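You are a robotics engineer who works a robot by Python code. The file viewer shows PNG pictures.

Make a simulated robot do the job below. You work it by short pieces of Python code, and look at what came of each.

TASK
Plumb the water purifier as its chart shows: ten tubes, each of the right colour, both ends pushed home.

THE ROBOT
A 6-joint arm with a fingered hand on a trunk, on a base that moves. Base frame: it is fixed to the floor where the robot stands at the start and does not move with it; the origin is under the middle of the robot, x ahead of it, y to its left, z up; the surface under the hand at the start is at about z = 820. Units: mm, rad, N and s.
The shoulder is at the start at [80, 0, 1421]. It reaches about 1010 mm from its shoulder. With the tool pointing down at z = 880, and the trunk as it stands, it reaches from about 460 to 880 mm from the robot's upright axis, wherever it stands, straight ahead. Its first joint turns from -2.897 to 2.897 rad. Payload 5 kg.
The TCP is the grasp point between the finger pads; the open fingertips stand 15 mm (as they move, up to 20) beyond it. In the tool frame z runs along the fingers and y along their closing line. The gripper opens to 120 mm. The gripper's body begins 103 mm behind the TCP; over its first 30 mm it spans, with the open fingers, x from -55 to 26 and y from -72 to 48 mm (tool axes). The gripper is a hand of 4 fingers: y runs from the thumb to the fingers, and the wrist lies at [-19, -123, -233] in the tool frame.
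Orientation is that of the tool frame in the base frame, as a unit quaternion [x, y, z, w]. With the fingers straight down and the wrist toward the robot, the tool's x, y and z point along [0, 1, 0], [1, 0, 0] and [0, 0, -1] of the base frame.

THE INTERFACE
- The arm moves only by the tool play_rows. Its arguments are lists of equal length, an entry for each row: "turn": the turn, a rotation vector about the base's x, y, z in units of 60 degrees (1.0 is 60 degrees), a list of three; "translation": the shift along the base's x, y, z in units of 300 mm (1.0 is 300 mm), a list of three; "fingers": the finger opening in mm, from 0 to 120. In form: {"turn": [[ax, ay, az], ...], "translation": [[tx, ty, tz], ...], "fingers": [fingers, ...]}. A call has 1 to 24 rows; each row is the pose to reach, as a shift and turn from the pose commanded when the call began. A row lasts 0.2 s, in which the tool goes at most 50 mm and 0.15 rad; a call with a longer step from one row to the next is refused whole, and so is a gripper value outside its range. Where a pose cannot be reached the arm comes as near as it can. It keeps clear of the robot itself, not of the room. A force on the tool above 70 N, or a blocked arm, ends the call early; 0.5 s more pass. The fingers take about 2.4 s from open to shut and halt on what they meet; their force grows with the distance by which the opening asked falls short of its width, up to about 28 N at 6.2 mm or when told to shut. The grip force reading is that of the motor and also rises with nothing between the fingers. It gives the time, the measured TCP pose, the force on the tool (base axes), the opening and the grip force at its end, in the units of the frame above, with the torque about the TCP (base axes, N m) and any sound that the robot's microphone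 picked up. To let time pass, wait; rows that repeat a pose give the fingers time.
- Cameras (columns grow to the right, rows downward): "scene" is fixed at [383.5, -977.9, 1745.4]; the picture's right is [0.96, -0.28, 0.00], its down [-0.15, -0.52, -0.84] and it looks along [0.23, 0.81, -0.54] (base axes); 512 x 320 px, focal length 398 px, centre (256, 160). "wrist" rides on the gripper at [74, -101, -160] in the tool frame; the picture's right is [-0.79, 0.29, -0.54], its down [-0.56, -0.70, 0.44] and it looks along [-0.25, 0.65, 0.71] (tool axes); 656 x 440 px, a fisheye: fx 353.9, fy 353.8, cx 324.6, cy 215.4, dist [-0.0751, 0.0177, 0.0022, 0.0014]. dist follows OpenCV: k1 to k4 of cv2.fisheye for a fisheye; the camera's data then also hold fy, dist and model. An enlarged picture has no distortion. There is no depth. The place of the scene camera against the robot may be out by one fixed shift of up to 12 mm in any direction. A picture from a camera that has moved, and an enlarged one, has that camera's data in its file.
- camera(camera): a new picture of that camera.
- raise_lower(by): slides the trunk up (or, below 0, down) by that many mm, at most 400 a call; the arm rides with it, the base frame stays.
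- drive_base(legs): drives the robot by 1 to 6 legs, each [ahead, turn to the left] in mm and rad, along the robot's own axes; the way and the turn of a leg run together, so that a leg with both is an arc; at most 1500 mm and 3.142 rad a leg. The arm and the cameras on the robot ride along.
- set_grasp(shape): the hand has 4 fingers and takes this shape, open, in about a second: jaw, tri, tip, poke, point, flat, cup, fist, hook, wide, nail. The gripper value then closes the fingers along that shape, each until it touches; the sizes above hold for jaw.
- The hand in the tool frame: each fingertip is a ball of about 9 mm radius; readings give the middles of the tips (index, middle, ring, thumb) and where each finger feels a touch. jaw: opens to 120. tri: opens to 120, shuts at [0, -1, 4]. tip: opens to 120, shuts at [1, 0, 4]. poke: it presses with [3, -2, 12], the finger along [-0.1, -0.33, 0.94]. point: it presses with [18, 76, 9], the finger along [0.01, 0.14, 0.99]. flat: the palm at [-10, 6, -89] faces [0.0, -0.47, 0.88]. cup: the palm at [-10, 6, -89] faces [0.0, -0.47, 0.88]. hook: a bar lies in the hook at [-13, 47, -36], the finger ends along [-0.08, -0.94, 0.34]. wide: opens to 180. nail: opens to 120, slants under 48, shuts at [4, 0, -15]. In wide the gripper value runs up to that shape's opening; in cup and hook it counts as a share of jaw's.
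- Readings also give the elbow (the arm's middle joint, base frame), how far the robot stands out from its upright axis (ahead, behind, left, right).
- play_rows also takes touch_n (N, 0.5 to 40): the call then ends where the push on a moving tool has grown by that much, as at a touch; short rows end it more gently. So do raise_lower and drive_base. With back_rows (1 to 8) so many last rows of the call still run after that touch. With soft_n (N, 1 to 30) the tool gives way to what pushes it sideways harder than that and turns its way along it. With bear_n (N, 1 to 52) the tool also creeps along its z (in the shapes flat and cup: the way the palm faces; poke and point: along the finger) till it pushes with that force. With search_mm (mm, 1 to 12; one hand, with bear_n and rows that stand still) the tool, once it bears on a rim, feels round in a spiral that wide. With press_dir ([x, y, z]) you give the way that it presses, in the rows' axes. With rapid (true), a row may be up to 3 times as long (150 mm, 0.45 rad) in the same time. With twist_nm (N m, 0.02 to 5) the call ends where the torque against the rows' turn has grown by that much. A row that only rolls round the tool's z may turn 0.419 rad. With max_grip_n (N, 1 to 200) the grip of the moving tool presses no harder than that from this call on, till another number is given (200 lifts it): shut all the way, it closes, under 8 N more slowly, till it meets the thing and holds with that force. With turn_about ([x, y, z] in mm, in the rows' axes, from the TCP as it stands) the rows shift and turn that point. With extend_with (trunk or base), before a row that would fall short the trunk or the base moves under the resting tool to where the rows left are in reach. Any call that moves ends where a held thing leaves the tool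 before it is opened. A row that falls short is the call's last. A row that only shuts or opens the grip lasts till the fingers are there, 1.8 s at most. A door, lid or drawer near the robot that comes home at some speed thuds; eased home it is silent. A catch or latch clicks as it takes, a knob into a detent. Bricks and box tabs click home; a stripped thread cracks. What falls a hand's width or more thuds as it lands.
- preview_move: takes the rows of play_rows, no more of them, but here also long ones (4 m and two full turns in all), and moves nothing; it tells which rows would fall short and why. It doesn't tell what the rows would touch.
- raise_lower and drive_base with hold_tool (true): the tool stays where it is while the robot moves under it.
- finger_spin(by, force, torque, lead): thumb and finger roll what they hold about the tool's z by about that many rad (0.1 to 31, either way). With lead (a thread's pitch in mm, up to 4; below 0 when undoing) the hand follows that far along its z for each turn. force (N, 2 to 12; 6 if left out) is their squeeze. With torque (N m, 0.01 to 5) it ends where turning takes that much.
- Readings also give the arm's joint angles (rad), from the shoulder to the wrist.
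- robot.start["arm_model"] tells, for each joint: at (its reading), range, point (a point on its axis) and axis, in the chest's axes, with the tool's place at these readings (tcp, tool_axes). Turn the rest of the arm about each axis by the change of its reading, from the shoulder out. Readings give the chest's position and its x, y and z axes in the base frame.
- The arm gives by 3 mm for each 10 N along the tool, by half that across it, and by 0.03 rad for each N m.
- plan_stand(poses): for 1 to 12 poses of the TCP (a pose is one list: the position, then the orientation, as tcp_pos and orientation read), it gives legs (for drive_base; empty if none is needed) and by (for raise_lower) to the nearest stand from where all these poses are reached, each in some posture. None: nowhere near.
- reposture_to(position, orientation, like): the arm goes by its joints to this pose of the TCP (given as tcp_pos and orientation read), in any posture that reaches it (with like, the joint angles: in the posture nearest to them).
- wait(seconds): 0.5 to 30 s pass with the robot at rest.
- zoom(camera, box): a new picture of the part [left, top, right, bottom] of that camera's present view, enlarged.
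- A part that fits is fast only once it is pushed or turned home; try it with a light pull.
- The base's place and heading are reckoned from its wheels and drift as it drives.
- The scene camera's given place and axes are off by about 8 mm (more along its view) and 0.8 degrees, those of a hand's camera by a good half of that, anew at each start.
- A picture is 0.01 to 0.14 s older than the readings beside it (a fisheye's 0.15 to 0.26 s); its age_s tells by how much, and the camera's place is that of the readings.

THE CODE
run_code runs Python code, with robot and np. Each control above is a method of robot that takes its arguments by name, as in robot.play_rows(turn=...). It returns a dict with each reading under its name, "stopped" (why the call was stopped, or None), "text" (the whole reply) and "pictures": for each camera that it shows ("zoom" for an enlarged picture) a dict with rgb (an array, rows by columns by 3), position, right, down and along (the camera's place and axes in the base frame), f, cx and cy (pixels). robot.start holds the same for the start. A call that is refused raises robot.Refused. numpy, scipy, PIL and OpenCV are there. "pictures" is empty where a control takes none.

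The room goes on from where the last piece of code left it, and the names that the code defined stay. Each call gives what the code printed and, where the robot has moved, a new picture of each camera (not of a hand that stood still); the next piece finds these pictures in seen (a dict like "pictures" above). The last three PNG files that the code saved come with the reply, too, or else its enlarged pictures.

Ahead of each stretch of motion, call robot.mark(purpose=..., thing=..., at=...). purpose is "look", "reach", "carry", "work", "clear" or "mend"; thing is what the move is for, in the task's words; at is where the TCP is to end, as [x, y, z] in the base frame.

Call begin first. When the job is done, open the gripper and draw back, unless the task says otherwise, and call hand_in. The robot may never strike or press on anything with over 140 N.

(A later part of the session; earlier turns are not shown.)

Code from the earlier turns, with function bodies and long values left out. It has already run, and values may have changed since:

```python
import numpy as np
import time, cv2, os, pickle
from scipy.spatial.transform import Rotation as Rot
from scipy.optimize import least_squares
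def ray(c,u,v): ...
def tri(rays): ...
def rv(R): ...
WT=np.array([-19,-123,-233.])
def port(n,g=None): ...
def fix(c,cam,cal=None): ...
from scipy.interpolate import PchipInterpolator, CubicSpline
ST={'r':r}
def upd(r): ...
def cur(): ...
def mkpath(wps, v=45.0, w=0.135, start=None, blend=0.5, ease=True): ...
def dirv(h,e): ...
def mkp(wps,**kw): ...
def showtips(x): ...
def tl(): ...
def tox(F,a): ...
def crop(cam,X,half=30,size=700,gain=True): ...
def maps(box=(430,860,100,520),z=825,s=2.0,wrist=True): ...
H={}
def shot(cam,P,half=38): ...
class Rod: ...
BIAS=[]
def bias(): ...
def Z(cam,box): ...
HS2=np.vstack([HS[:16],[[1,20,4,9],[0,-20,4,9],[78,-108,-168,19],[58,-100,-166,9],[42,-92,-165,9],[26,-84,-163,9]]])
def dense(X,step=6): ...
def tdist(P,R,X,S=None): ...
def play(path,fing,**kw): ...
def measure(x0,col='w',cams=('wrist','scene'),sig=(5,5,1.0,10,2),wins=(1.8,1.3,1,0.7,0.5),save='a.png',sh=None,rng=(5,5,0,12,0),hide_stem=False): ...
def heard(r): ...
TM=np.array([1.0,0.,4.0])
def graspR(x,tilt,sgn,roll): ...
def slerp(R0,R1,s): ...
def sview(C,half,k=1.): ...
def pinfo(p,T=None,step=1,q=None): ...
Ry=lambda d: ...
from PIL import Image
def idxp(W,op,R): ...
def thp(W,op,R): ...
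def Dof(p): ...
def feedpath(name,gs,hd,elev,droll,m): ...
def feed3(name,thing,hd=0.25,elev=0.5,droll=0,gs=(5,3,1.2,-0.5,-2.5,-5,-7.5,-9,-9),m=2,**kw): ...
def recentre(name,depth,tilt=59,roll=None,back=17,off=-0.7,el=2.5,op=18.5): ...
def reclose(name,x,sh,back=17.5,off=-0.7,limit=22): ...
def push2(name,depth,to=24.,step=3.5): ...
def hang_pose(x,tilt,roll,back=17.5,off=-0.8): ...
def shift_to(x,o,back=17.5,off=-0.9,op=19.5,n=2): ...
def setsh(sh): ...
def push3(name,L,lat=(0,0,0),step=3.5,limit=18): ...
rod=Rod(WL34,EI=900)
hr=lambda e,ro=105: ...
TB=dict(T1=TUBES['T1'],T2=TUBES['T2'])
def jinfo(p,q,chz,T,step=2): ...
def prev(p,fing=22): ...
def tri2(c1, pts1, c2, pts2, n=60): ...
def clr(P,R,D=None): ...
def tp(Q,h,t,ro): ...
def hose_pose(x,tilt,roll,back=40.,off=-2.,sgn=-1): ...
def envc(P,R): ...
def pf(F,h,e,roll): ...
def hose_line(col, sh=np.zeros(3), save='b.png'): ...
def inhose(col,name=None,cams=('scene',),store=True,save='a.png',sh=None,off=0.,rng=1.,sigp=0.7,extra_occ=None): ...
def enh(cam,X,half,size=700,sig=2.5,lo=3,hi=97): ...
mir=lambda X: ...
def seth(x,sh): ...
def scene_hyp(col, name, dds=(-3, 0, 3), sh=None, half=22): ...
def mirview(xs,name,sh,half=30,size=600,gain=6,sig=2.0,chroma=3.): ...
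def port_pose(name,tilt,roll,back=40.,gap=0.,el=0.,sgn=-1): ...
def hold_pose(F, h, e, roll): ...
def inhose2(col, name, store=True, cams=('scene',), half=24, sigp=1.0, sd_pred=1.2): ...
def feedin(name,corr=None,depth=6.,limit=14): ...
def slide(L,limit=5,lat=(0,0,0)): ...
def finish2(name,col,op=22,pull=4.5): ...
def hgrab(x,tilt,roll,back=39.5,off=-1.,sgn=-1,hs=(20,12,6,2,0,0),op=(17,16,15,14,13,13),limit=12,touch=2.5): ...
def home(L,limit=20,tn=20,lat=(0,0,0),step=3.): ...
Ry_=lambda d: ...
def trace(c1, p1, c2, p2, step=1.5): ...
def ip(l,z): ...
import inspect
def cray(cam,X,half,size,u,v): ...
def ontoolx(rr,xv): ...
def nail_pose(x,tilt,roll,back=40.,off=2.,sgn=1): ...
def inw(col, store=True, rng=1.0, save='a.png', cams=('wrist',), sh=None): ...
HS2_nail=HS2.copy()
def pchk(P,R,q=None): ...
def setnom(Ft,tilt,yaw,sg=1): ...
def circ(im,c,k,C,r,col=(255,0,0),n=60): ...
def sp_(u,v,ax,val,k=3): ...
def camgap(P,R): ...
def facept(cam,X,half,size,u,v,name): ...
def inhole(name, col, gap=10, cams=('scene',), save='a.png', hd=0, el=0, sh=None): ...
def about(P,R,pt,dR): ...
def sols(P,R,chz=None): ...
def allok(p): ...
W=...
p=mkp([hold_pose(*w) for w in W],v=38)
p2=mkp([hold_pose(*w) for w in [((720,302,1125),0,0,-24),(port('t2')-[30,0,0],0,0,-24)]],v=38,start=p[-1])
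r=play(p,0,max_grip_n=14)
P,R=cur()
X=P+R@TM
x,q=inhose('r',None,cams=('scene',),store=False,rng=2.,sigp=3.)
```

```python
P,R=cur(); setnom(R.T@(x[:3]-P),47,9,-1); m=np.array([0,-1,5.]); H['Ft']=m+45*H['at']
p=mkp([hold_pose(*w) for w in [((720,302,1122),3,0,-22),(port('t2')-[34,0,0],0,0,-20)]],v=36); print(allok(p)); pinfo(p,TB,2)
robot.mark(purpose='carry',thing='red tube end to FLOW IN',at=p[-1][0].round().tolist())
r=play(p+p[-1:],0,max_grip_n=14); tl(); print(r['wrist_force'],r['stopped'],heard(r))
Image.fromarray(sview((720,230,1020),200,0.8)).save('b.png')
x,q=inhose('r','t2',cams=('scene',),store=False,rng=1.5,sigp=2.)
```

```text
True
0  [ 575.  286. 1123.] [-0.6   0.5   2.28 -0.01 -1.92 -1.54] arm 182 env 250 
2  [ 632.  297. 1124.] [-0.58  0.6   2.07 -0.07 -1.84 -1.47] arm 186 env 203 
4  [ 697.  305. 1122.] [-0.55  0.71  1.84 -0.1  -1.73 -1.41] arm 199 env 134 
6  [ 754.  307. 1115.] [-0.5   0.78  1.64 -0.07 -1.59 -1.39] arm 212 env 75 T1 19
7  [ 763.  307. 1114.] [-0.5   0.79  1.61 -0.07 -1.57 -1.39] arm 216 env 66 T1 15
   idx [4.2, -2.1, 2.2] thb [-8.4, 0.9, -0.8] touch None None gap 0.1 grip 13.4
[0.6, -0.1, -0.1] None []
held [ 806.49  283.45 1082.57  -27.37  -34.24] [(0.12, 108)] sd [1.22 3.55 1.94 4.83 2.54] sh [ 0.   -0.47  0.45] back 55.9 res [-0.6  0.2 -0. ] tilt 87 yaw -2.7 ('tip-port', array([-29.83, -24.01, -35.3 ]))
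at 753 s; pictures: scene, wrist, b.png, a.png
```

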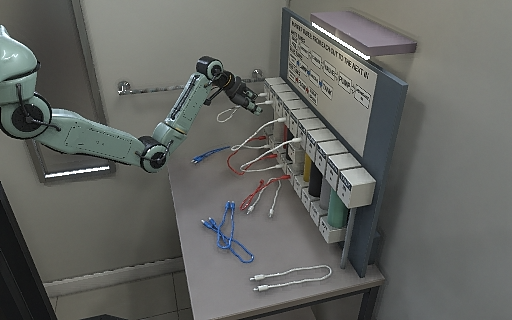

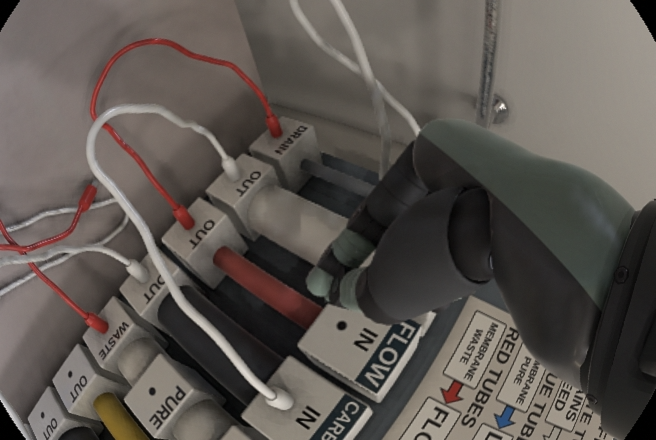

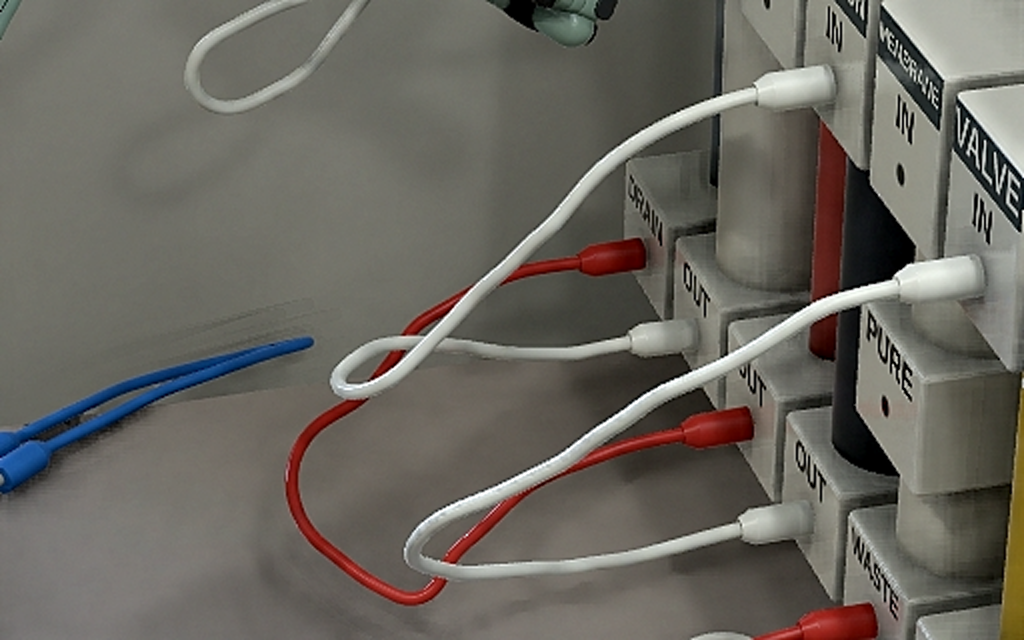

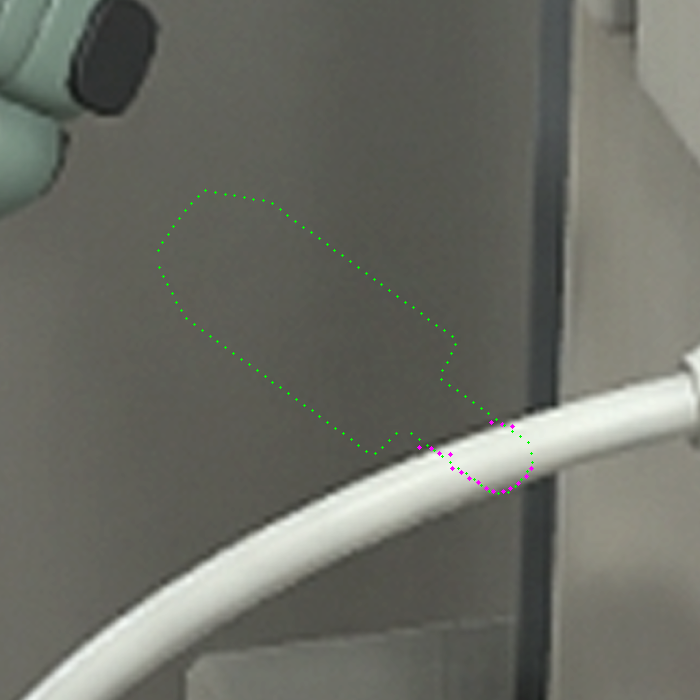

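```python
print(ST['r']['text'][-300:])
Image.fromarray(sview((730,150,860),130,0.9)).save('a.png')
maps(box=(500,860,-50,450),z=825,s=2.0,wrist=False)
Image.fromarray(cv2.resize(fix(Z('wrist',[0,130,200,340]),'wrist')['rgb'],None,fx=1.4,fy=1.4,interpolation=cv2.INTER_CUBIC)).save('b.png')
```

```text
1084.5]
joints allow a turn about the tool's z of: [3.491, -1.92]
trunk travel left (down, up): [-621.0, 219.0]
robot x, y, heading: [0.0, -2.3, -0.003]
stands out: [786.0, 296.0, 392.0, 338.0]
chest position: [0.2, 0.6, 1341.9]
chest axes: [[1.0, 0.0, 0.0], [0.0, 1.0, -0.0001], [0.0, 0.0001, 1.0]]
at 757 s; pictures: a.png, map.png, b.png
```

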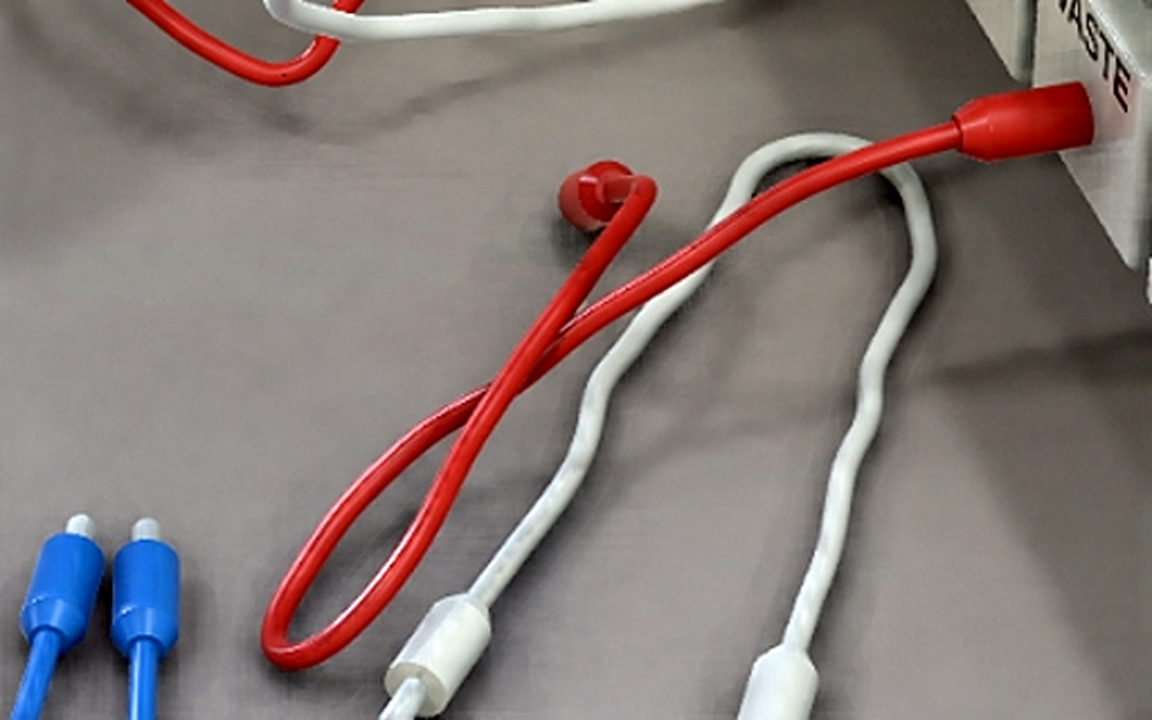

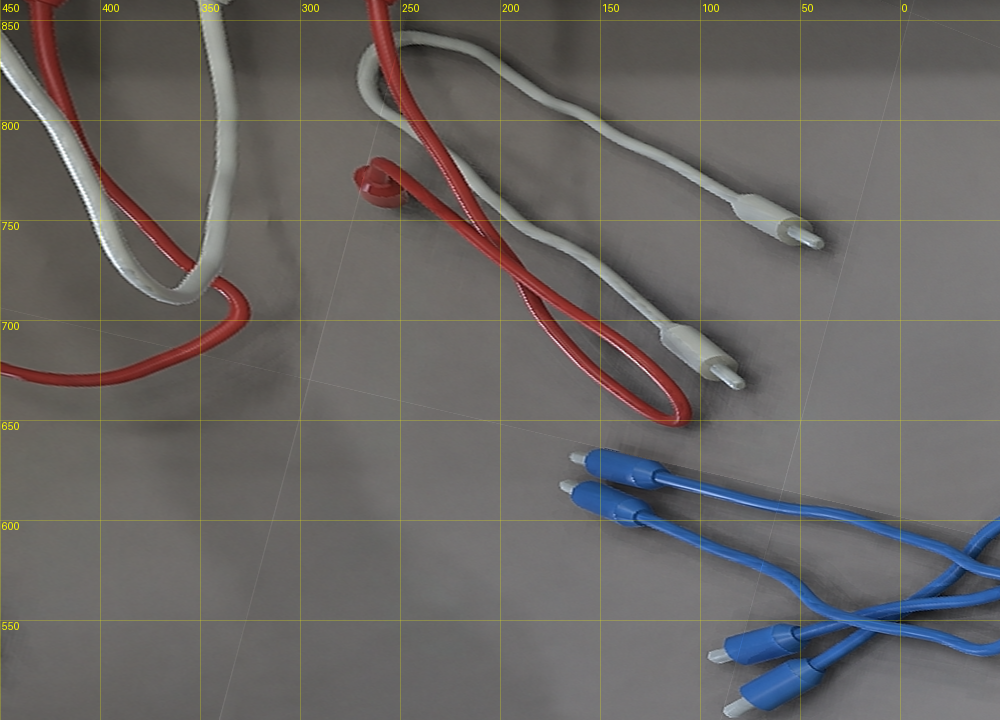

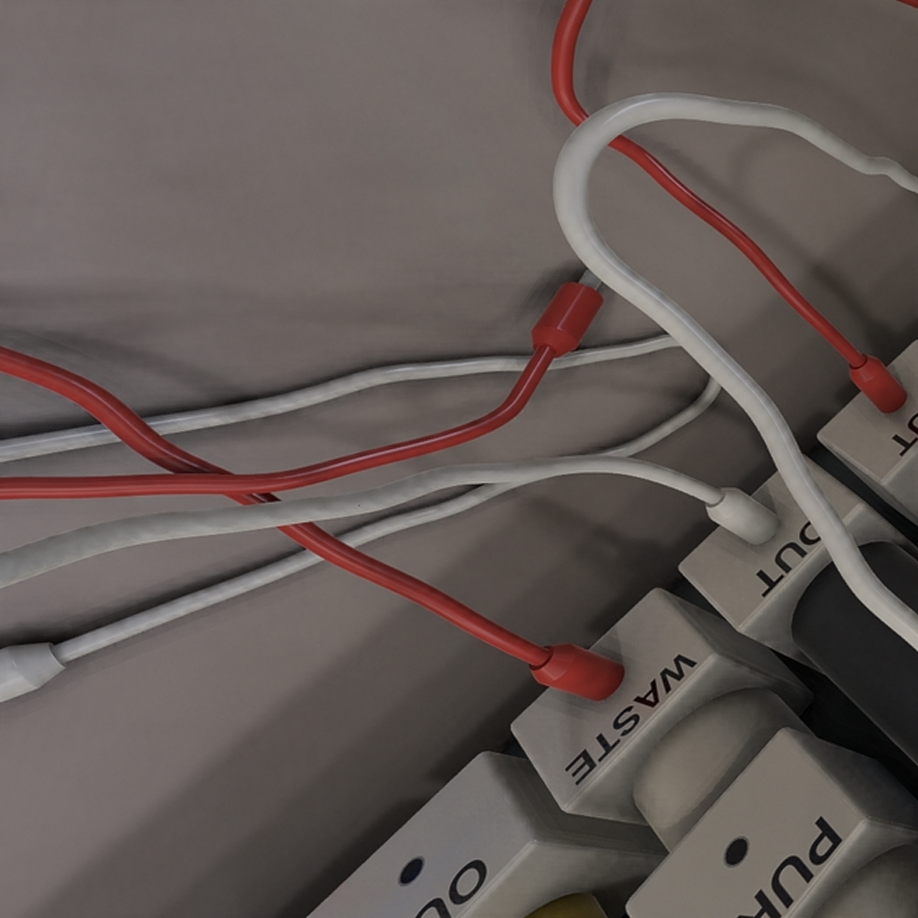

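```python
cA=shot('scene',np.array([730,150,860.]),130); kA=2.25; cB=fix(Z('wrist',[0,130,200,340]),'wrist'); kB=1.4
cB['position']=cB['position']+[0,-0.5,0.5]
A=lambda L:[((u+.5)/kA-.5,(v+.5)/kA-.5) for u,v in L]; B=lambda L:[((u+.5)/kB-.5,(v+.5)/kB-.5) for u,v in L]
print('second leg'); L2=tri2(cB,B([(545,350),(520,395),(490,425),(400,452),(300,478),(230,486),(120,488),(5,487)]),cA,A([(603,187),(640,185),(648,195),(600,260),(545,335),(490,415),(445,490),(410,560),(350,630),(300,660)]))
print('first leg'); L1=tri2(cB,B([(540,657),(430,598),(310,538),(235,490),(150,445),(90,395),(5,360)]),cA,A([(958,132),(860,160),(760,208),(680,270),(590,320),(510,385),(430,430),(350,505),(290,590),(272,640)]))
X,e=tri([ray(cB,*B([(584,298)])[0]),ray(cA,*A([(584,206)])[0])]); print(X,e)
x0=tox(X,(X-L2[0])/np.linalg.norm(X-L2[0])); print(x0)
x2=measure(x0,'r',sig=(5,5,6,10,15),rng=(6,6,6,15,15),sh=np.array([0,-.5,.5]),save='a.png')
```

```text
second leg
(389.14285714285717, 249.85714285714286) [765.1 227.6 840.3] 0.0
(371.28571428571433, 282.0) [761.3 211.7 862.2] 0.0
(349.8571428571429, 303.42857142857144) [760.2 198.9 867.7] 0.1
(285.5714285714286, 322.7142857142857) [746.7 179.  871.9] 0.1
(214.14285714285717, 341.28571428571433) [733.6 160.9 874.6] 0.0
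(164.14285714285717, 347.0) [724.6 151.2 873.1] 0.0
(85.57142857142858, 348.42857142857144) [711.3 139.  867.5] 0.1
(3.428571428571429, 347.7142857142857) [699.1 127.8 861.1] 0.0
first leg
(385.5714285714286, 469.14285714285717) [816.4 148.6 909.9] 0.1
(307.0, 427.0) [777.2 150.4 898.4] 0.0
(221.2857142857143, 384.14285714285717) [746.8 148.6 881. ] 0.1
(167.71428571428572, 349.8571428571429) [728.  149.7 869.7] 0.0
(107.0, 317.7142857142857) [710.5 148.6 857.8] 0.0
(64.14285714285715, 282.0) [695.8 151.5 848. ] 0.2
(3.428571428571429, 257.0) [682.3 148.5 838.6] 0.0
[761.88 251.21 829.43] [np.float64(1.2823833248912226), np.float64(1.2823833248912022)]
[761.88 251.21 829.43  97.82 -24.49]
plug [761.35 251.35 830.48  88.6  -39.64] [(0.8, 116), (0.7, 56)] sd [0.05 0.07 0.08 0.26 0.26]
at 761 s; pictures: a.png
```

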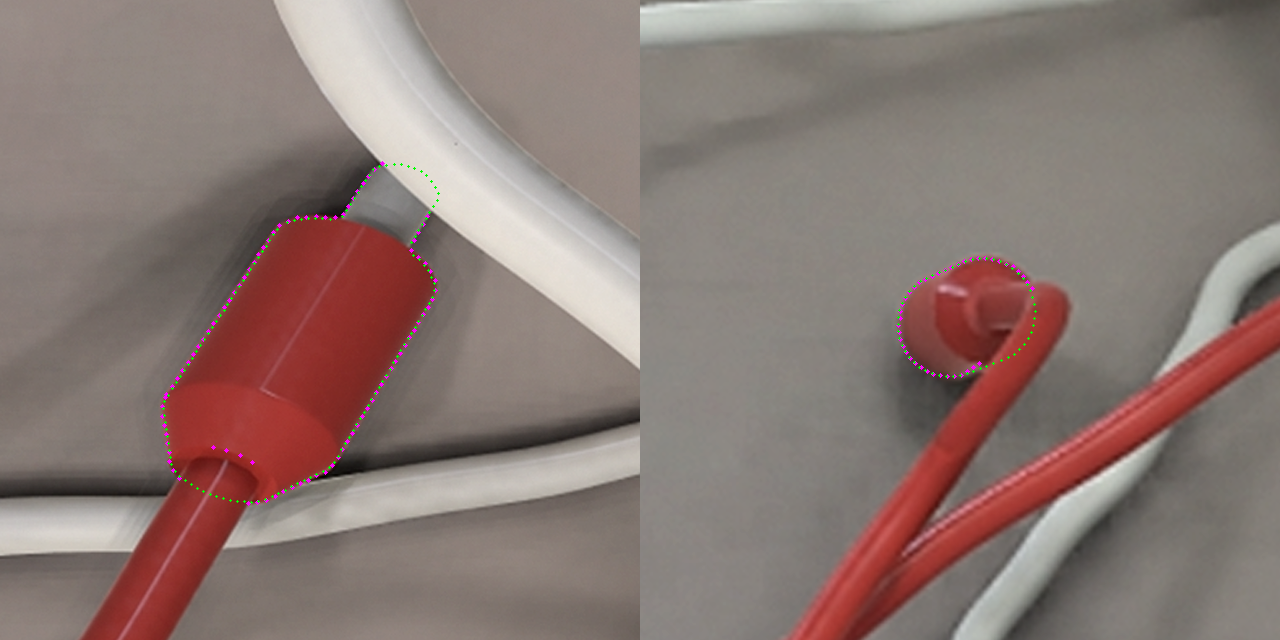

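```python
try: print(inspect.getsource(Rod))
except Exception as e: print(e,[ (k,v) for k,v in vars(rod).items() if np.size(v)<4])
T9=np.array([[847,148,910],[816,148.6,910],[777,150,898],[747,149,881],[710,149,858],[682,148,839],[660,135,828],[651,112,826],[662,103,832],[680,114,848],[699,128,861],[725,151,873],[747,179,872],[760,199,867],[761,214,861]],float)
TT=dict(TB,T9=T9[:12]); DD={k:dense(v) for k,v in TT.items()}
res=[]
for sg in (1,-1):
    for ti in (15,25,35,45,55):
        for ro in range(-180,180,15):
            P,R,_=hose_pose(x2,ti,ro,39,-3,sg); e_=envc(P,R)
            if e_<3: continue
            cl=clr(P,R,DD)
            if min(cl)<-12: continue
            print(sg,ti,ro,'env',e_,cl,'z',R[:,2].round(2),'wrist',(P+R@WT).round(),sols(P,R))
```

```text
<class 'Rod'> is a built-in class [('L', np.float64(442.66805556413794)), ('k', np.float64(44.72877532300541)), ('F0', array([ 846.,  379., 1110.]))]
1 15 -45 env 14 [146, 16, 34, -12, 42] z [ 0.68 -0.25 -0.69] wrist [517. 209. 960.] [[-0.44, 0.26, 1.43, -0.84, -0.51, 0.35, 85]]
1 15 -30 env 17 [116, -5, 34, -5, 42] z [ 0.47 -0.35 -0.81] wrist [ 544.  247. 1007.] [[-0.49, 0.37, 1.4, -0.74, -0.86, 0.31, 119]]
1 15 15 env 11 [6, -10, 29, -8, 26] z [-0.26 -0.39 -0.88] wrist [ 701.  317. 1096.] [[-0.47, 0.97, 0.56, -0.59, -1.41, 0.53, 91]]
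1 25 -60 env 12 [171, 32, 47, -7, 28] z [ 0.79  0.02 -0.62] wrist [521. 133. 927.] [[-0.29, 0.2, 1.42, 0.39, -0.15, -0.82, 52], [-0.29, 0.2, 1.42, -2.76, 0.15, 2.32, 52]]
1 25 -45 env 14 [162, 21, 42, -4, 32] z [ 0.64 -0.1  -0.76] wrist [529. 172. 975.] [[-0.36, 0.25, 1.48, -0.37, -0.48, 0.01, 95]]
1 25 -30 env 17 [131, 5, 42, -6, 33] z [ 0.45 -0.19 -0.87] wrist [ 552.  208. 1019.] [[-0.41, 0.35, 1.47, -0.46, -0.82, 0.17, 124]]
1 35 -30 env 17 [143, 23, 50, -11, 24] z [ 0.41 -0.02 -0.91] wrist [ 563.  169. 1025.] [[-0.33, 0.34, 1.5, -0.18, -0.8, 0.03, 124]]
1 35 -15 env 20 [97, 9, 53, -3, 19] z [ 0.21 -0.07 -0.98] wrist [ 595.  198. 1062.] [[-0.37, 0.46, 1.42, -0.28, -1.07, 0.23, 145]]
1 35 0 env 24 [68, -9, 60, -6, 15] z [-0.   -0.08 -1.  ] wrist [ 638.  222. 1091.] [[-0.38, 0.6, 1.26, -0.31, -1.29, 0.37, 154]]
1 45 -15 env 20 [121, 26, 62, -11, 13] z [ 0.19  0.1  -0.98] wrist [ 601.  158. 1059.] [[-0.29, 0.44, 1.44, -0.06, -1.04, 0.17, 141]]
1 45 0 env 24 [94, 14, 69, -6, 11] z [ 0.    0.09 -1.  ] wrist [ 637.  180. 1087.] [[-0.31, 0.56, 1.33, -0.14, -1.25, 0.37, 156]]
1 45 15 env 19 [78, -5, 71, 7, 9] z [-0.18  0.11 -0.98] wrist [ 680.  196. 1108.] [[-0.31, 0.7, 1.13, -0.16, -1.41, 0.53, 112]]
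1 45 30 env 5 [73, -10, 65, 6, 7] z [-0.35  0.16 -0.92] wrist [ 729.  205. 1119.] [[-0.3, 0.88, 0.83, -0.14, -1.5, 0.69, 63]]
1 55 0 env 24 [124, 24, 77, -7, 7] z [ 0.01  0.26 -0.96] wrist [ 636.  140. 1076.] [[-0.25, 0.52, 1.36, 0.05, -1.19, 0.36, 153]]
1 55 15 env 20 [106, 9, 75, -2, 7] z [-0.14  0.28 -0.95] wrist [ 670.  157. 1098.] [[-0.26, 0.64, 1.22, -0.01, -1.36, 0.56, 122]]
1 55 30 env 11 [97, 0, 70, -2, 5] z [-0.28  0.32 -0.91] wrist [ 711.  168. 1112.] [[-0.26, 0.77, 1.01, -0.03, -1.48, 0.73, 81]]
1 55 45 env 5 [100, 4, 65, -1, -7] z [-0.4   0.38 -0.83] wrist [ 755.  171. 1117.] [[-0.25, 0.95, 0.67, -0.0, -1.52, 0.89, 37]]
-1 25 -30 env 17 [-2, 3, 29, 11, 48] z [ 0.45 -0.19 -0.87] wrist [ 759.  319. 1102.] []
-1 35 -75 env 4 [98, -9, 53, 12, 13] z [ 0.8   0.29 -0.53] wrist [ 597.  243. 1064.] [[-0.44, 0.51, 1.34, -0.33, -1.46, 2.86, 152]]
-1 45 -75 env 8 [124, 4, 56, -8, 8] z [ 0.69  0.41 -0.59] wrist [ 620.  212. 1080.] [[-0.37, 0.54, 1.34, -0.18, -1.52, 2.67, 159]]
at 761 s; pictures: none, as the robot has not moved
```

```python
def resamp(X,n):
    X=np.array(X,float); s=np.r_[0,np.cumsum(np.linalg.norm(np.diff(X,axis=0),axis=1))]; cs=CubicSpline(s,X); t=np.linspace(0,s[-1],400); Y=cs(t); s2=np.r_[0,np.cumsum(np.linalg.norm(np.diff(Y,axis=0),axis=1))]
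    return np.c_[[np.interp(np.linspace(0,s2[-1],n+1),s2,Y[:,j]) for j in range(3)]].T,s2[-1]
class KRod:
    def __init__(s,X,t0,t1,n=20):
        Y,L=resamp(X,n); s.l=L/n; s.X0=Y[0]; T=np.vstack([t0,np.diff(Y,axis=0),t1]); T/=np.linalg.norm(T,axis=1)[:,None]
        u=np.cross([0,0,1.],T[0]); u/=np.linalg.norm(u); Rs=[np.c_[T[0],u,np.cross(T[0],u)]]
        for i in range(1,len(T)):
            ax=np.cross(T[i-1],T[i]); an=np.arctan2(np.linalg.norm(ax),T[i-1]@T[i]); Rs.append((Rot.from_rotvec(ax/max(np.linalg.norm(ax),1e-9)*an).as_matrix())@Rs[-1])
        s.R=Rot.from_matrix(np.array(Rs)); s.Re0=s.R[-1]; s.om=(s.R[:-1].inv()*s.R[1:]); s.n=n
    def pts(s,R=None): R=s.R if R is None else R; return s.X0+np.vstack([[0,0,0],np.cumsum(R[1:-1].apply([s.l,0,0]),0)])
    def solve(s,E,dR,free=False):
        Re=Rot.from_matrix(dR)*s.Re0; base=s.R
        def mk(v):
            q=(Rot.from_rotvec(v[:-1].reshape(-1,3))*base[1:-1]).as_quat(); e=(Re*Rot.from_rotvec([v[-1] if free else 0,0,0])).as_quat()
            return Rot.from_quat(np.vstack([base[0].as_quat(),q,e]))
        def res(v):
            R=mk(v); d=(s.om.inv()*(R[:-1].inv()*R[1:])).as_rotvec()*[0.85,1,1]
            return np.r_[d.ravel(),(s.pts(R)[-1]-E)*0.3,0.02*v[:-1],0 if free else v[-1]]
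        v=np.zeros(3*s.n+1)
        if free: v[-1]=getattr(s,'ph',0.)
        o=least_squares(res,v,max_nfev=40); s.R=mk(o.x); s.ph=o.x[-1]; d=(s.om.inv()*(s.R[:-1].inv()*s.R[1:])).as_rotvec(); return np.degrees(s.ph),np.degrees(d[-3:,0].mean())*(s.n+1),(d**2).sum()
a2=dirv(x2[3],x2[4]); Xr=np.vstack([T9[1:-1],x2[:3]-29.7*a2])
Pk,Rk,upk=hose_pose(x2,25,-45,39,-3,1); H['Ft'],H['at']=Rk.T@(x2[:3]-Pk),Rk.T@a2; BIAS.clear()
def simpath(W,free):
    rod=KRod(Xr,[-1,0,0],a2); pp=mkpath([hold_pose(*w) for w in W],start=(Pk,Rk),v=40,w=0.25,ease=False)
    for k,(P,R) in enumerate(pp):
        o=rod.solve(P+R@(H['Ft']-29.7*H['at']),R@Rk.T,free)
        if k%3==2 or k==len(pp)-1: print(k,(P+R@H['Ft']).round(),np.round(o,1))
    print(rod.pts()[::2].round().tolist()); return rod
W=[((670,260,880),70,-30,-40),((630,250,1000),35,-10,-20),((660,290,1110),5,0,10),((830,302,1110),0,0,20)]
rod=simpath(W,True); rod=simpath(W,False)
```

```text
2 [669. 260. 885.] [-82.9  -1.2   0.1]
5 [635. 252. 986.] [-110.4   18.9    0.6]
8 [ 655.  283. 1089.] [-122.8   40.6    1.4]
11 [ 752.  296. 1110.] [-126.9   21.5    1.2]
13 [ 830.  302. 1110.] [-126.8   10.2    1.2]
[[816.0, 149.0, 910.0], [780.0, 166.0, 918.0], [753.0, 193.0, 932.0], [736.0, 227.0, 948.0], [717.0, 262.0, 959.0], [682.0, 273.0, 974.0], [693.0, 261.0, 1005.0], [715.0, 269.0, 1039.0], [737.0, 281.0, 1072.0], [763.0, 292.0, 1101.0], [800.0, 302.0, 1110.0]]
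2 [669. 260. 885.] [  0.  304.8   0.5]
5 [635. 252. 986.] [  0.  477.5   1.4]
8 [ 655.  283. 1089.] [  0.  553.5   2.4]
11 [ 752.  296. 1110.] [  0.  484.4   2.1]
13 [ 830.  302. 1110.] [  0.  386.4   2. ]
[[816.0, 149.0, 910.0], [781.0, 168.0, 918.0], [755.0, 197.0, 931.0], [738.0, 231.0, 946.0], [719.0, 266.0, 956.0], [683.0, 275.0, 968.0], [694.0, 261.0, 998.0], [714.0, 270.0, 1032.0], [736.0, 281.0, 1065.0], [766.0, 290.0, 1092.0], [800.0, 302.0, 1110.0]]
at 761 s; pictures: none, as the robot has not moved
```

```python
NP=np.array([2.8,-2.3,-9.4])
def npose(x,tilt,roll,back=39.,off=0.,sgn=1):
    R=graspR(x,tilt,sgn,roll); a=dirv(x[3],x[4]); up=np.cross(a,R[:,1]); up*=np.sign(-up@R[:,2]); up/=np.linalg.norm(up)
    return x[:3]-back*a+off*up-R@NP,R,up
HS2[:]=HS2_nail
for ti in (10,15,20,25):
    for ro in (-75,-60,-50,-40,-30,-20):
        P,R,_=npose(x2,ti,ro); d=tdist(P,R,DD['T3']); print(ti,ro,'env',envc(P,R),clr(P,R,DD),'ball',d[1],d[2].round(),sols(P,R))
for ti in (10,20):
    for ro in (0,15,25,35,45):
        P,R,_=npose(np.r_[port('t2'),0.25,0],ti,ro,36); print('t2',ti,ro,'env',envc(P,R),clr(P,R),round(Dof([(P,R)])),sols(P,R),sols(P,R,1440))
```

```text
10 -75 env -35 [175, 50, 43, -7, 29] ball 8 [757. 206. 920.] [[-0.31, 0.24, 1.12, -0.07, 0.42, -0.59, -28]]
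10 -60 env -19 [158, 33, 37, -12, 36] ball 8 [762. 209. 918.] [[-0.4, 0.23, 1.28, -1.84, -0.24, 1.25, 22]]
10 -50 env 8 [149, 26, 35, -10, 39] ball 8 [767. 211. 916.] [[-0.45, 0.26, 1.33, -1.2, -0.42, 0.64, 55]]
10 -40 env 15 [143, 16, 34, -6, 41] ball 8 [771. 214. 914.] [[-0.48, 0.32, 1.34, -0.98, -0.64, 0.45, 87]]
10 -30 env 20 [105, -6, 29, -2, 40] ball 8 [771. 214. 914.] [[-0.51, 0.4, 1.31, -0.88, -0.85, 0.38, 113]]
10 -20 env 25 [69, -35, 24, 1, 37] ball 9 [757. 206. 920.] [[-0.52, 0.5, 1.24, -0.82, -1.04, 0.37, 135]]
15 -75 env -30 [177, 51, 46, -9, 25] ball 8 [757. 206. 920.] [[-0.28, 0.24, 1.16, -0.34, 0.36, -0.27, -17], [-0.28, 0.24, 1.16, 2.8, -0.36, 2.87, -17]]
15 -60 env -8 [163, 33, 40, -9, 32] ball 8 [762. 209. 918.] [[-0.36, 0.22, 1.32, -1.55, -0.14, 1.01, 31]]
15 -50 env 10 [155, 27, 37, -6, 35] ball 8 [767. 211. 916.] [[-0.41, 0.25, 1.37, -0.93, -0.37, 0.43, 64]]
15 -40 env 15 [150, 18, 36, -2, 36] ball 8 [771. 214. 914.] [[-0.45, 0.31, 1.39, -0.8, -0.61, 0.34, 94]]
15 -30 env 20 [117, -2, 36, 1, 36] ball 6 [793. 222. 910.] [[-0.47, 0.38, 1.36, -0.75, -0.83, 0.32, 116]]
15 -20 env 26 [83, -28, 31, 3, 33] ball 9 [757. 206. 920.] [[-0.49, 0.48, 1.29, -0.71, -1.02, 0.33, 136]]
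20 -75 env -38 [180, 51, 48, -9, 21] ball 8 [757. 206. 920.] [[-0.24, 0.24, 1.19, -0.68, 0.34, 0.11, -7]]
20 -60 env 3 [169, 35, 43, -6, 29] ball 8 [767. 211. 916.] [[-0.33, 0.22, 1.35, -0.58, -0.07, 0.09, 40]]
20 -50 env 11 [162, 29, 40, -2, 31] ball 8 [767. 211. 916.] [[-0.37, 0.25, 1.4, -0.62, -0.34, 0.18, 72]]
20 -40 env 16 [157, 21, 39, -1, 32] ball 6 [787. 221. 911.] [[-0.41, 0.3, 1.42, -0.62, -0.58, 0.21, 98]]
20 -30 env 21 [130, 4, 41, 0, 33] ball 6 [793. 222. 910.] [[-0.44, 0.37, 1.4, -0.61, -0.81, 0.25, 119]]
20 -20 env 26 [98, -21, 38, 4, 29] ball 6 [799. 223. 910.] [[-0.46, 0.46, 1.33, -0.6, -1.0, 0.29, 136]]
25 -75 env -28 [184, 53, 51, -7, 17] ball 10 [717. 183. 935.] [[-0.2, 0.25, 1.2, 2.16, -0.37, -2.68, 2]]
25 -60 env 7 [174, 38, 46, -7, 26] ball 11 [713. 180. 938.] [[-0.29, 0.23, 1.36, 0.49, -0.13, -0.92, 47], [-0.29, 0.23, 1.37, -2.66, 0.13, 2.23, 47]]
25 -50 env 11 [169, 32, 43, -5, 27] ball 11 [722. 186. 933.] [[-0.34, 0.25, 1.42, -0.28, -0.33, -0.1, 78]]
25 -40 env 16 [165, 26, 43, -3, 28] ball 11 [727. 188. 931.] [[-0.38, 0.3, 1.44, -0.42, -0.57, 0.09, 100]]
25 -30 env 21 [134, 12, 44, 0, 29] ball 11 [737. 194. 927.] [[-0.41, 0.36, 1.42, -0.47, -0.79, 0.18, 120]]
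25 -20 env 26 [101, -10, 45, 1, 26] ball 11 [747. 200. 923.] [[-0.42, 0.45, 1.37, -0.49, -0.99, 0.25, 136]]
t2 10 0 env 25 [26, 25, 192, 170] 791 [] []
t2 10 15 env 25 [35, 16, 189, 165] 761 [] []
t2 10 25 env 25 [41, 12, 187, 154] 742 [[-0.44, 1.35, 0.52, -0.26, -1.83, 2.03, 107]] [[-0.44, 1.26, 0.43, -0.26, -1.66, 2.07, 107]]
t2 10 35 env 25 [48, 7, 181, 138] 725 [[-0.39, 1.25, 0.74, -0.1, -1.88, 2.03, 107]] [[-0.39, 1.14, 0.69, -0.09, -1.72, 2.04, 107]]
t2 10 45 env 25 [55, 3, 174, 123] 710 [[-0.34, 1.18, 0.88, 0.08, -1.88, 2.05, 107]] [[-0.34, 1.07, 0.83, 0.08, -1.72, 2.04, 107]]
t2 20 0 env 26 [26, 23, 192, 169] 761 [] []
t2 20 15 env 26 [34, 15, 190, 165] 731 [[-0.52, 1.26, 0.68, -0.51, -1.84, 2.08, 144]] [[-0.52, 1.16, 0.59, -0.49, -1.68, 2.17, 144]]
t2 20 25 env 26 [41, 12, 186, 155] 712 [[-0.47, 1.18, 0.86, -0.35, -1.88, 2.09, 144]] [[-0.47, 1.07, 0.81, -0.34, -1.72, 2.15, 144]]
t2 20 35 env 26 [47, 7, 179, 140] 694 [[-0.42, 1.12, 1.0, -0.18, -1.89, 2.12, 144]] [[-0.42, 1.0, 0.95, -0.17, -1.72, 2.15, 144]]
t2 20 45 env 26 [54, 4, 171, 126] 679 [[-0.37, 1.07, 1.1, 0.0, -1.87, 2.16, 144]] [[-0.37, 0.95, 1.05, 0.0, -1.7, 2.16, 144]]
at 761 s; pictures: none, as the robot has not moved
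```

```python
Pk,Rk,upk=npose(x2,20,-38); print(Pk,upk,Rk[:,2],Rk[:,1])
T9f=np.vstack([T9,x2[:3]-25*a2,x2[:3]]); TT=dict(TB,T9=T9f)
P0,R0=cur(); print(np.degrees(np.linalg.norm(rv(Rk@R0.T))))
wA=(np.array([640,295,1125.]),slerp(R0,Rk,0.1)); wB=(np.array([570,260,1050.]),slerp(R0,Rk,0.55)); wC=(np.array([600,240,900.]),slerp(R0,Rk,0.98)); wD=(Pk+[-55,16,16],Rk); wE=(Pk+upk*18,Rk)
p=mkp([wA,wB,wC,wD,wE],v=42); print(len(p)); pinfo(p,TT,1)
```

```text
[768.37 217.56 850.14] [-0.6   0.52  0.61] [ 0.57 -0.22 -0.79] [0.8  0.37 0.47]
74.24571229969672
18
0  [ 752.  306. 1115.] [-0.5   0.77  1.65 -0.08 -1.59 -1.37] arm 211 env 77 T1 23
1  [ 722.  303. 1118.] [-0.53  0.72  1.77 -0.1  -1.65 -1.34] arm 201 env 106 
2  [ 682.  299. 1121.] [-0.56  0.66  1.91 -0.13 -1.72 -1.29] arm 192 env 145 
3  [ 648.  294. 1120.] [-0.59  0.61  2.03 -0.16 -1.75 -1.23] arm 187 env 177 
4  [ 626.  288. 1110.] [-0.61  0.53  2.11 -0.2  -1.73 -1.13] arm 184 env 198 
5  [ 610.  280. 1093.] [-0.62  0.45  2.17 -0.23 -1.67 -1.01] arm 186 env 211 
6  [ 595.  272. 1077.] [-0.64  0.37  2.22 -0.28 -1.6  -0.87] arm 194 env 225 
7  [ 580.  265. 1059.] [-0.66  0.28  2.26 -0.33 -1.52 -0.73] arm 207 env 236 
8  [ 575.  259. 1035.] [-0.67  0.2   2.26 -0.38 -1.42 -0.58] arm 219 env 210 
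9  [ 580.  254. 1002.] [-0.67  0.13  2.21 -0.44 -1.28 -0.4 ] arm 222 env 175 
10  [586. 249. 968.] [-0.66  0.07  2.14 -0.51 -1.15 -0.2 ] arm 211 env 138 
11  [593. 244. 933.] [-0.66  0.03  2.06 -0.6  -1.04  0.01] arm 190 env 102 T2 30
12  [609. 240. 905.] [-0.64  0.03  1.96 -0.66 -0.96  0.17] arm 163 env 72 T2 29
13  [640. 238. 888.] [-0.59  0.08  1.85 -0.67 -0.89  0.23] arm 141 env 55 T2 26
14  [678. 236. 877.] [-0.54  0.14  1.73 -0.65 -0.82  0.23] arm 124 env 43 T2 -7 T3 29
15  [716. 232. 867.] [-0.49  0.22  1.61 -0.64 -0.75  0.23] arm 113 env 34 T2 -14 T3 7
16  [746. 229. 862.] [-0.46  0.28  1.51 -0.62 -0.69  0.22] arm 109 env 29 T2 2 T3 -10 T9 19
17  [758. 227. 861.] [-0.45  0.3   1.47 -0.62 -0.68  0.22] arm 108 env 28 T2 4 T3 -10 T9 12
at 761 s; pictures: none, as the robot has not moved
```

```python
wB=(np.array([565,255,1030.]),slerp(R0,Rk,0.55)); wC=(np.array([585,225,870.]),slerp(R0,Rk,1)); wD=(Pk+[-90,3,3],Rk); wE=(Pk+[-22,3,4],Rk)
p=mkp([wA,wB,wC,wD,wE],v=42); print(len(p)); pinfo(p+[(Pk+[-10,2,3],Rk),(Pk,Rk)],TT,1)
```

```text
18
0  [ 751.  306. 1115.] [-0.5   0.77  1.65 -0.08 -1.59 -1.37] arm 211 env 77 T1 23
1  [ 721.  303. 1118.] [-0.53  0.72  1.77 -0.1  -1.65 -1.34] arm 201 env 107 
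2  [ 681.  299. 1121.] [-0.56  0.66  1.91 -0.13 -1.72 -1.29] arm 192 env 146 
3  [ 647.  294. 1119.] [-0.59  0.6   2.03 -0.16 -1.75 -1.22] arm 186 env 179 
4  [ 624.  286. 1104.] [-0.61  0.52  2.12 -0.2  -1.72 -1.12] arm 183 env 199 
5  [ 607.  277. 1083.] [-0.62  0.42  2.18 -0.23 -1.64 -0.99] arm 187 env 214 
6  [ 590.  269. 1062.] [-0.64  0.33  2.23 -0.28 -1.56 -0.86] arm 199 env 229 
7  [ 575.  260. 1040.] [-0.66  0.23  2.27 -0.33 -1.47 -0.71] arm 215 env 217 
8  [ 569.  252. 1012.] [-0.67  0.14  2.26 -0.39 -1.35 -0.54] arm 225 env 187 
9  [572. 245. 977.] [-0.67  0.06  2.2  -0.46 -1.21 -0.35] arm 222 env 150 
10  [576. 238. 942.] [-0.66  0.01  2.13 -0.53 -1.09 -0.15] arm 205 env 112 
11  [580. 232. 906.] [-0.66 -0.03  2.05 -0.63 -0.98  0.08] arm 177 env 75 
12  [594. 226. 878.] [-0.64 -0.04  1.95 -0.71 -0.9   0.25] arm 144 env 45 
13  [624. 223. 863.] [-0.59  0.01  1.85 -0.71 -0.83  0.3 ] arm 123 env 30 
14  [664. 221. 857.] [-0.53  0.09  1.74 -0.67 -0.77  0.27] arm 110 env 23 T2 19
15  [704. 221. 854.] [-0.49  0.17  1.63 -0.64 -0.72  0.24] arm 104 env 20 T2 4 T3 11
16  [734. 221. 854.] [-0.45  0.24  1.54 -0.63 -0.68  0.23] arm 103 env 21 T2 7 T3 -5 T9 20
17  [746. 221. 854.] [-0.44  0.27  1.5  -0.62 -0.67  0.22] arm 104 env 21 T2 12 T3 -8 T9 10
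18  [758. 220. 853.] [-0.43  0.29  1.46 -0.62 -0.65  0.22] arm 103 env 20 T2 15 T3 -4 T9 2
19  [768. 218. 850.] [-0.42  0.31  1.42 -0.62 -0.63  0.22] arm 102 env 17 T2 18 T3 -1 T9 -2
at 761 s; pictures: none, as the robot has not moved
```

```python
robot.mark(purpose='mend',thing='fallen red tube end',at=Pk.round().tolist())
p=mkp([wA,(np.array([595,275,1075.]),slerp(R0,Rk,0.35))],v=44); r=play(p,20); r=upd(robot.set_grasp(shape='nail'))
p=mkp([(np.array([568,248,1000.]),slerp(R0,Rk,0.65)),wC,(Pk+[-95,3,4],Rk)],v=42); print(len(p),allok(p))
r=play(p+p[-1:],list(np.linspace(105,28,len(p)))+[28]); tl(); print(r['stopped'],r['wrist_force'])
x2n=measure(x2,'r',sig=(5,5,6,10,15),rng=(5,5,5,8,8),save='a.png')
```

```text
11 True
   idx [3.2, 24.0, -14.8] thb [3.5, -26.0, -17.1] touch None None gap 32.9 grip 8.5
None [0.5, -0.5, 0.5]
plug [760.79 250.25 829.02  99.44 -37.  ] [(0.87, 108), (0.43, 58)] sd [0.22 0.06 0.09 1.06 0.34]
at 766 s; pictures: scene, wrist, a.png
```

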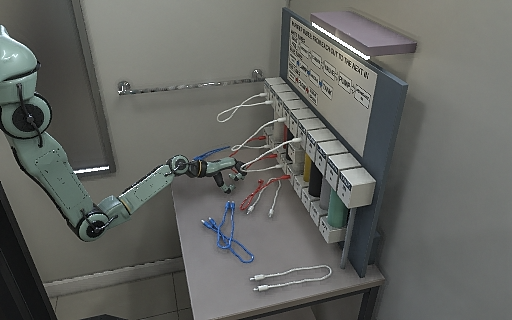

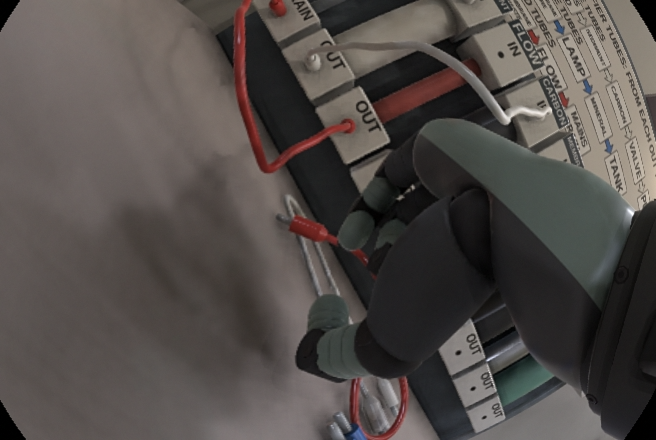

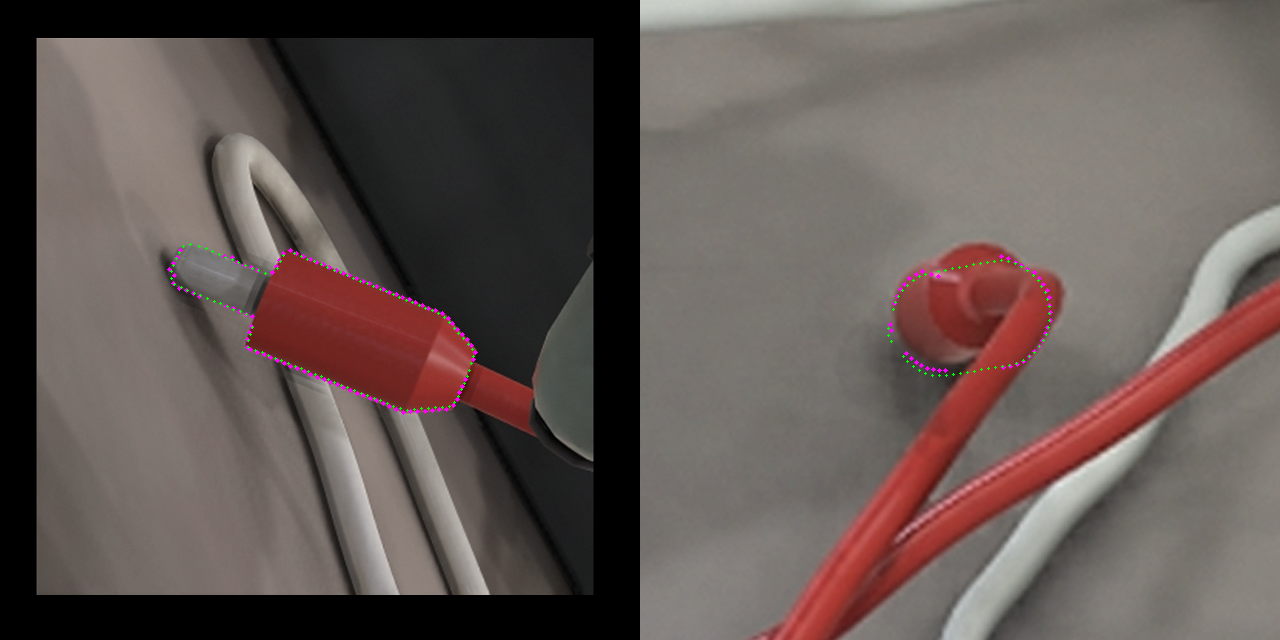

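```python
x2=np.array([761,250.6,829.6,90,-38.5]); Pk,Rk,upk=npose(x2,20,-38); b=bias()
p=mkp([(Pk+[-45,3,4]-b,Rk),(Pk+[-15,3.5,5]-b,Rk)],v=25); r=play(p+p[-1:],26,touch_n=4); tl(); print(r['stopped'],r['wrist_force'])
xw=measure(x2,'r',cams=('wrist',),sig=(5,5,6,10,15),rng=(4,3,4,6,6),save=None); showtips(xw)
def nrel(x):
    P,R=cur(); a=dirv(x[3],x[4]); up=np.cross(a,R[:,1]); up*=np.sign(-up@R[:,2]); up/=np.linalg.norm(up); d=P+R@NP-x[:3]; s=np.cross(up,a); s*=np.sign(s@R[:,1])
    print('  pocket: %.1f behind, %.1f to +y, %.1f above; tilt %.0f yaw %.0f'%(-d@a,d@s,d@up,np.degrees(np.arcsin((R.T@a)[2])),np.degrees(a@R[:,1])))
nrel(xw); nrel(x2)
Image.fromarray(np.hstack([crop(k,x2[:3]-30*a2,50,800) for k in ('wrist','scene')])).save('a.png')
```

```text
idx [4.3, 22.0, -15.1] thb [3.4, -23.1, -17.0] touch None None gap 26.3 grip 0.0
None [-3.2, -1.8, 0.3]
plug [759.38 252.72 830.6   89.07 -39.47] [(0.89, 109)] sd [0.99 0.16 0.3  1.48 0.42]
  tips (fwd,left,up) [-42.94  -2.58  21.87 -44.3   33.33  -5.46] touch [None, None]
  pocket: 42.2 behind, -8.5 to +y, 9.5 above; tilt 21 yaw -0
  pocket: 41.0 behind, -8.4 to +y, 13.0 above; tilt 20 yaw -0
at 770 s; pictures: scene, wrist, a.png
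```

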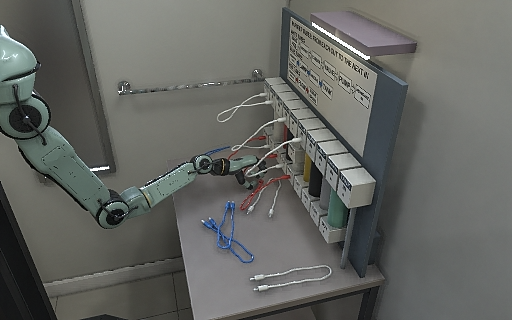

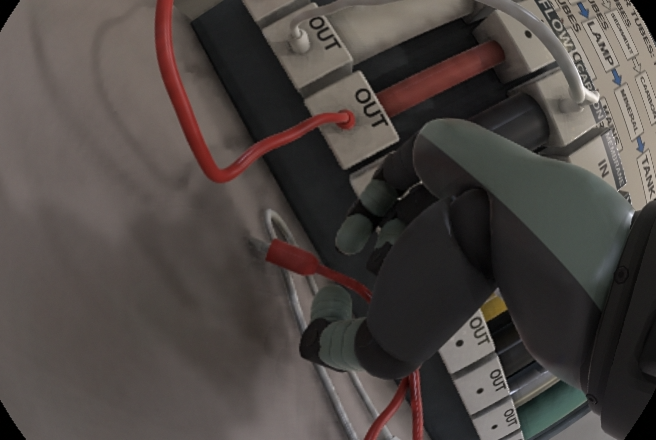

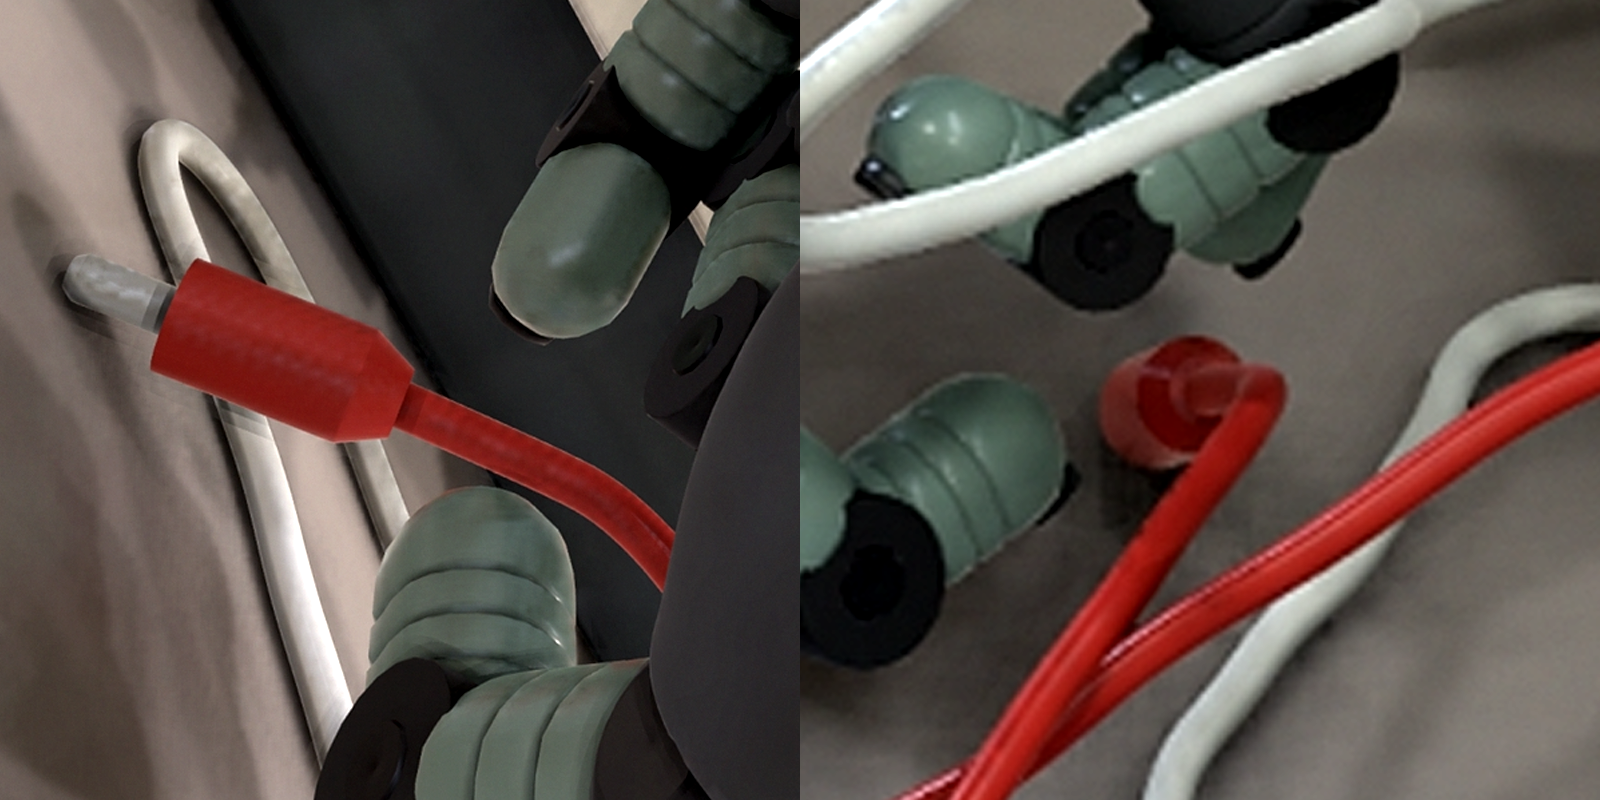

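```python
print(ST['r']['text'][:330]); Image.fromarray(sview((740,220,930),130,0.9)).save('a.png')
Image.fromarray(cv2.resize(robot.camera(camera='wrist')['pictures']['wrist']['rgb'],None,fx=2,fy=2,interpolation=cv2.INTER_CUBIC)).save('b.png')
```

```text
time: 769.9
tcp_pos: [754.2, 218.1, 853.8]
orientation: [0.546, 0.771, 0.095, 0.314]
wrist_force: [-3.2, -1.8, 0.3]
ft_torque: [0.1, -0.21, -0.08]
finger_gap: 26.3
grasp_force: 0.0
shape: nail
fingertips: [[4.3, 22.0, -15.1], [-11.4, -3.5, -56.1], [-33.1, -8.3, -65.4], [3.4, -23.1, -17.0]]
joint angles: [-0.421, 0.274, 0.0, 1.48
at 770 s; pictures: a.png, b.png
```

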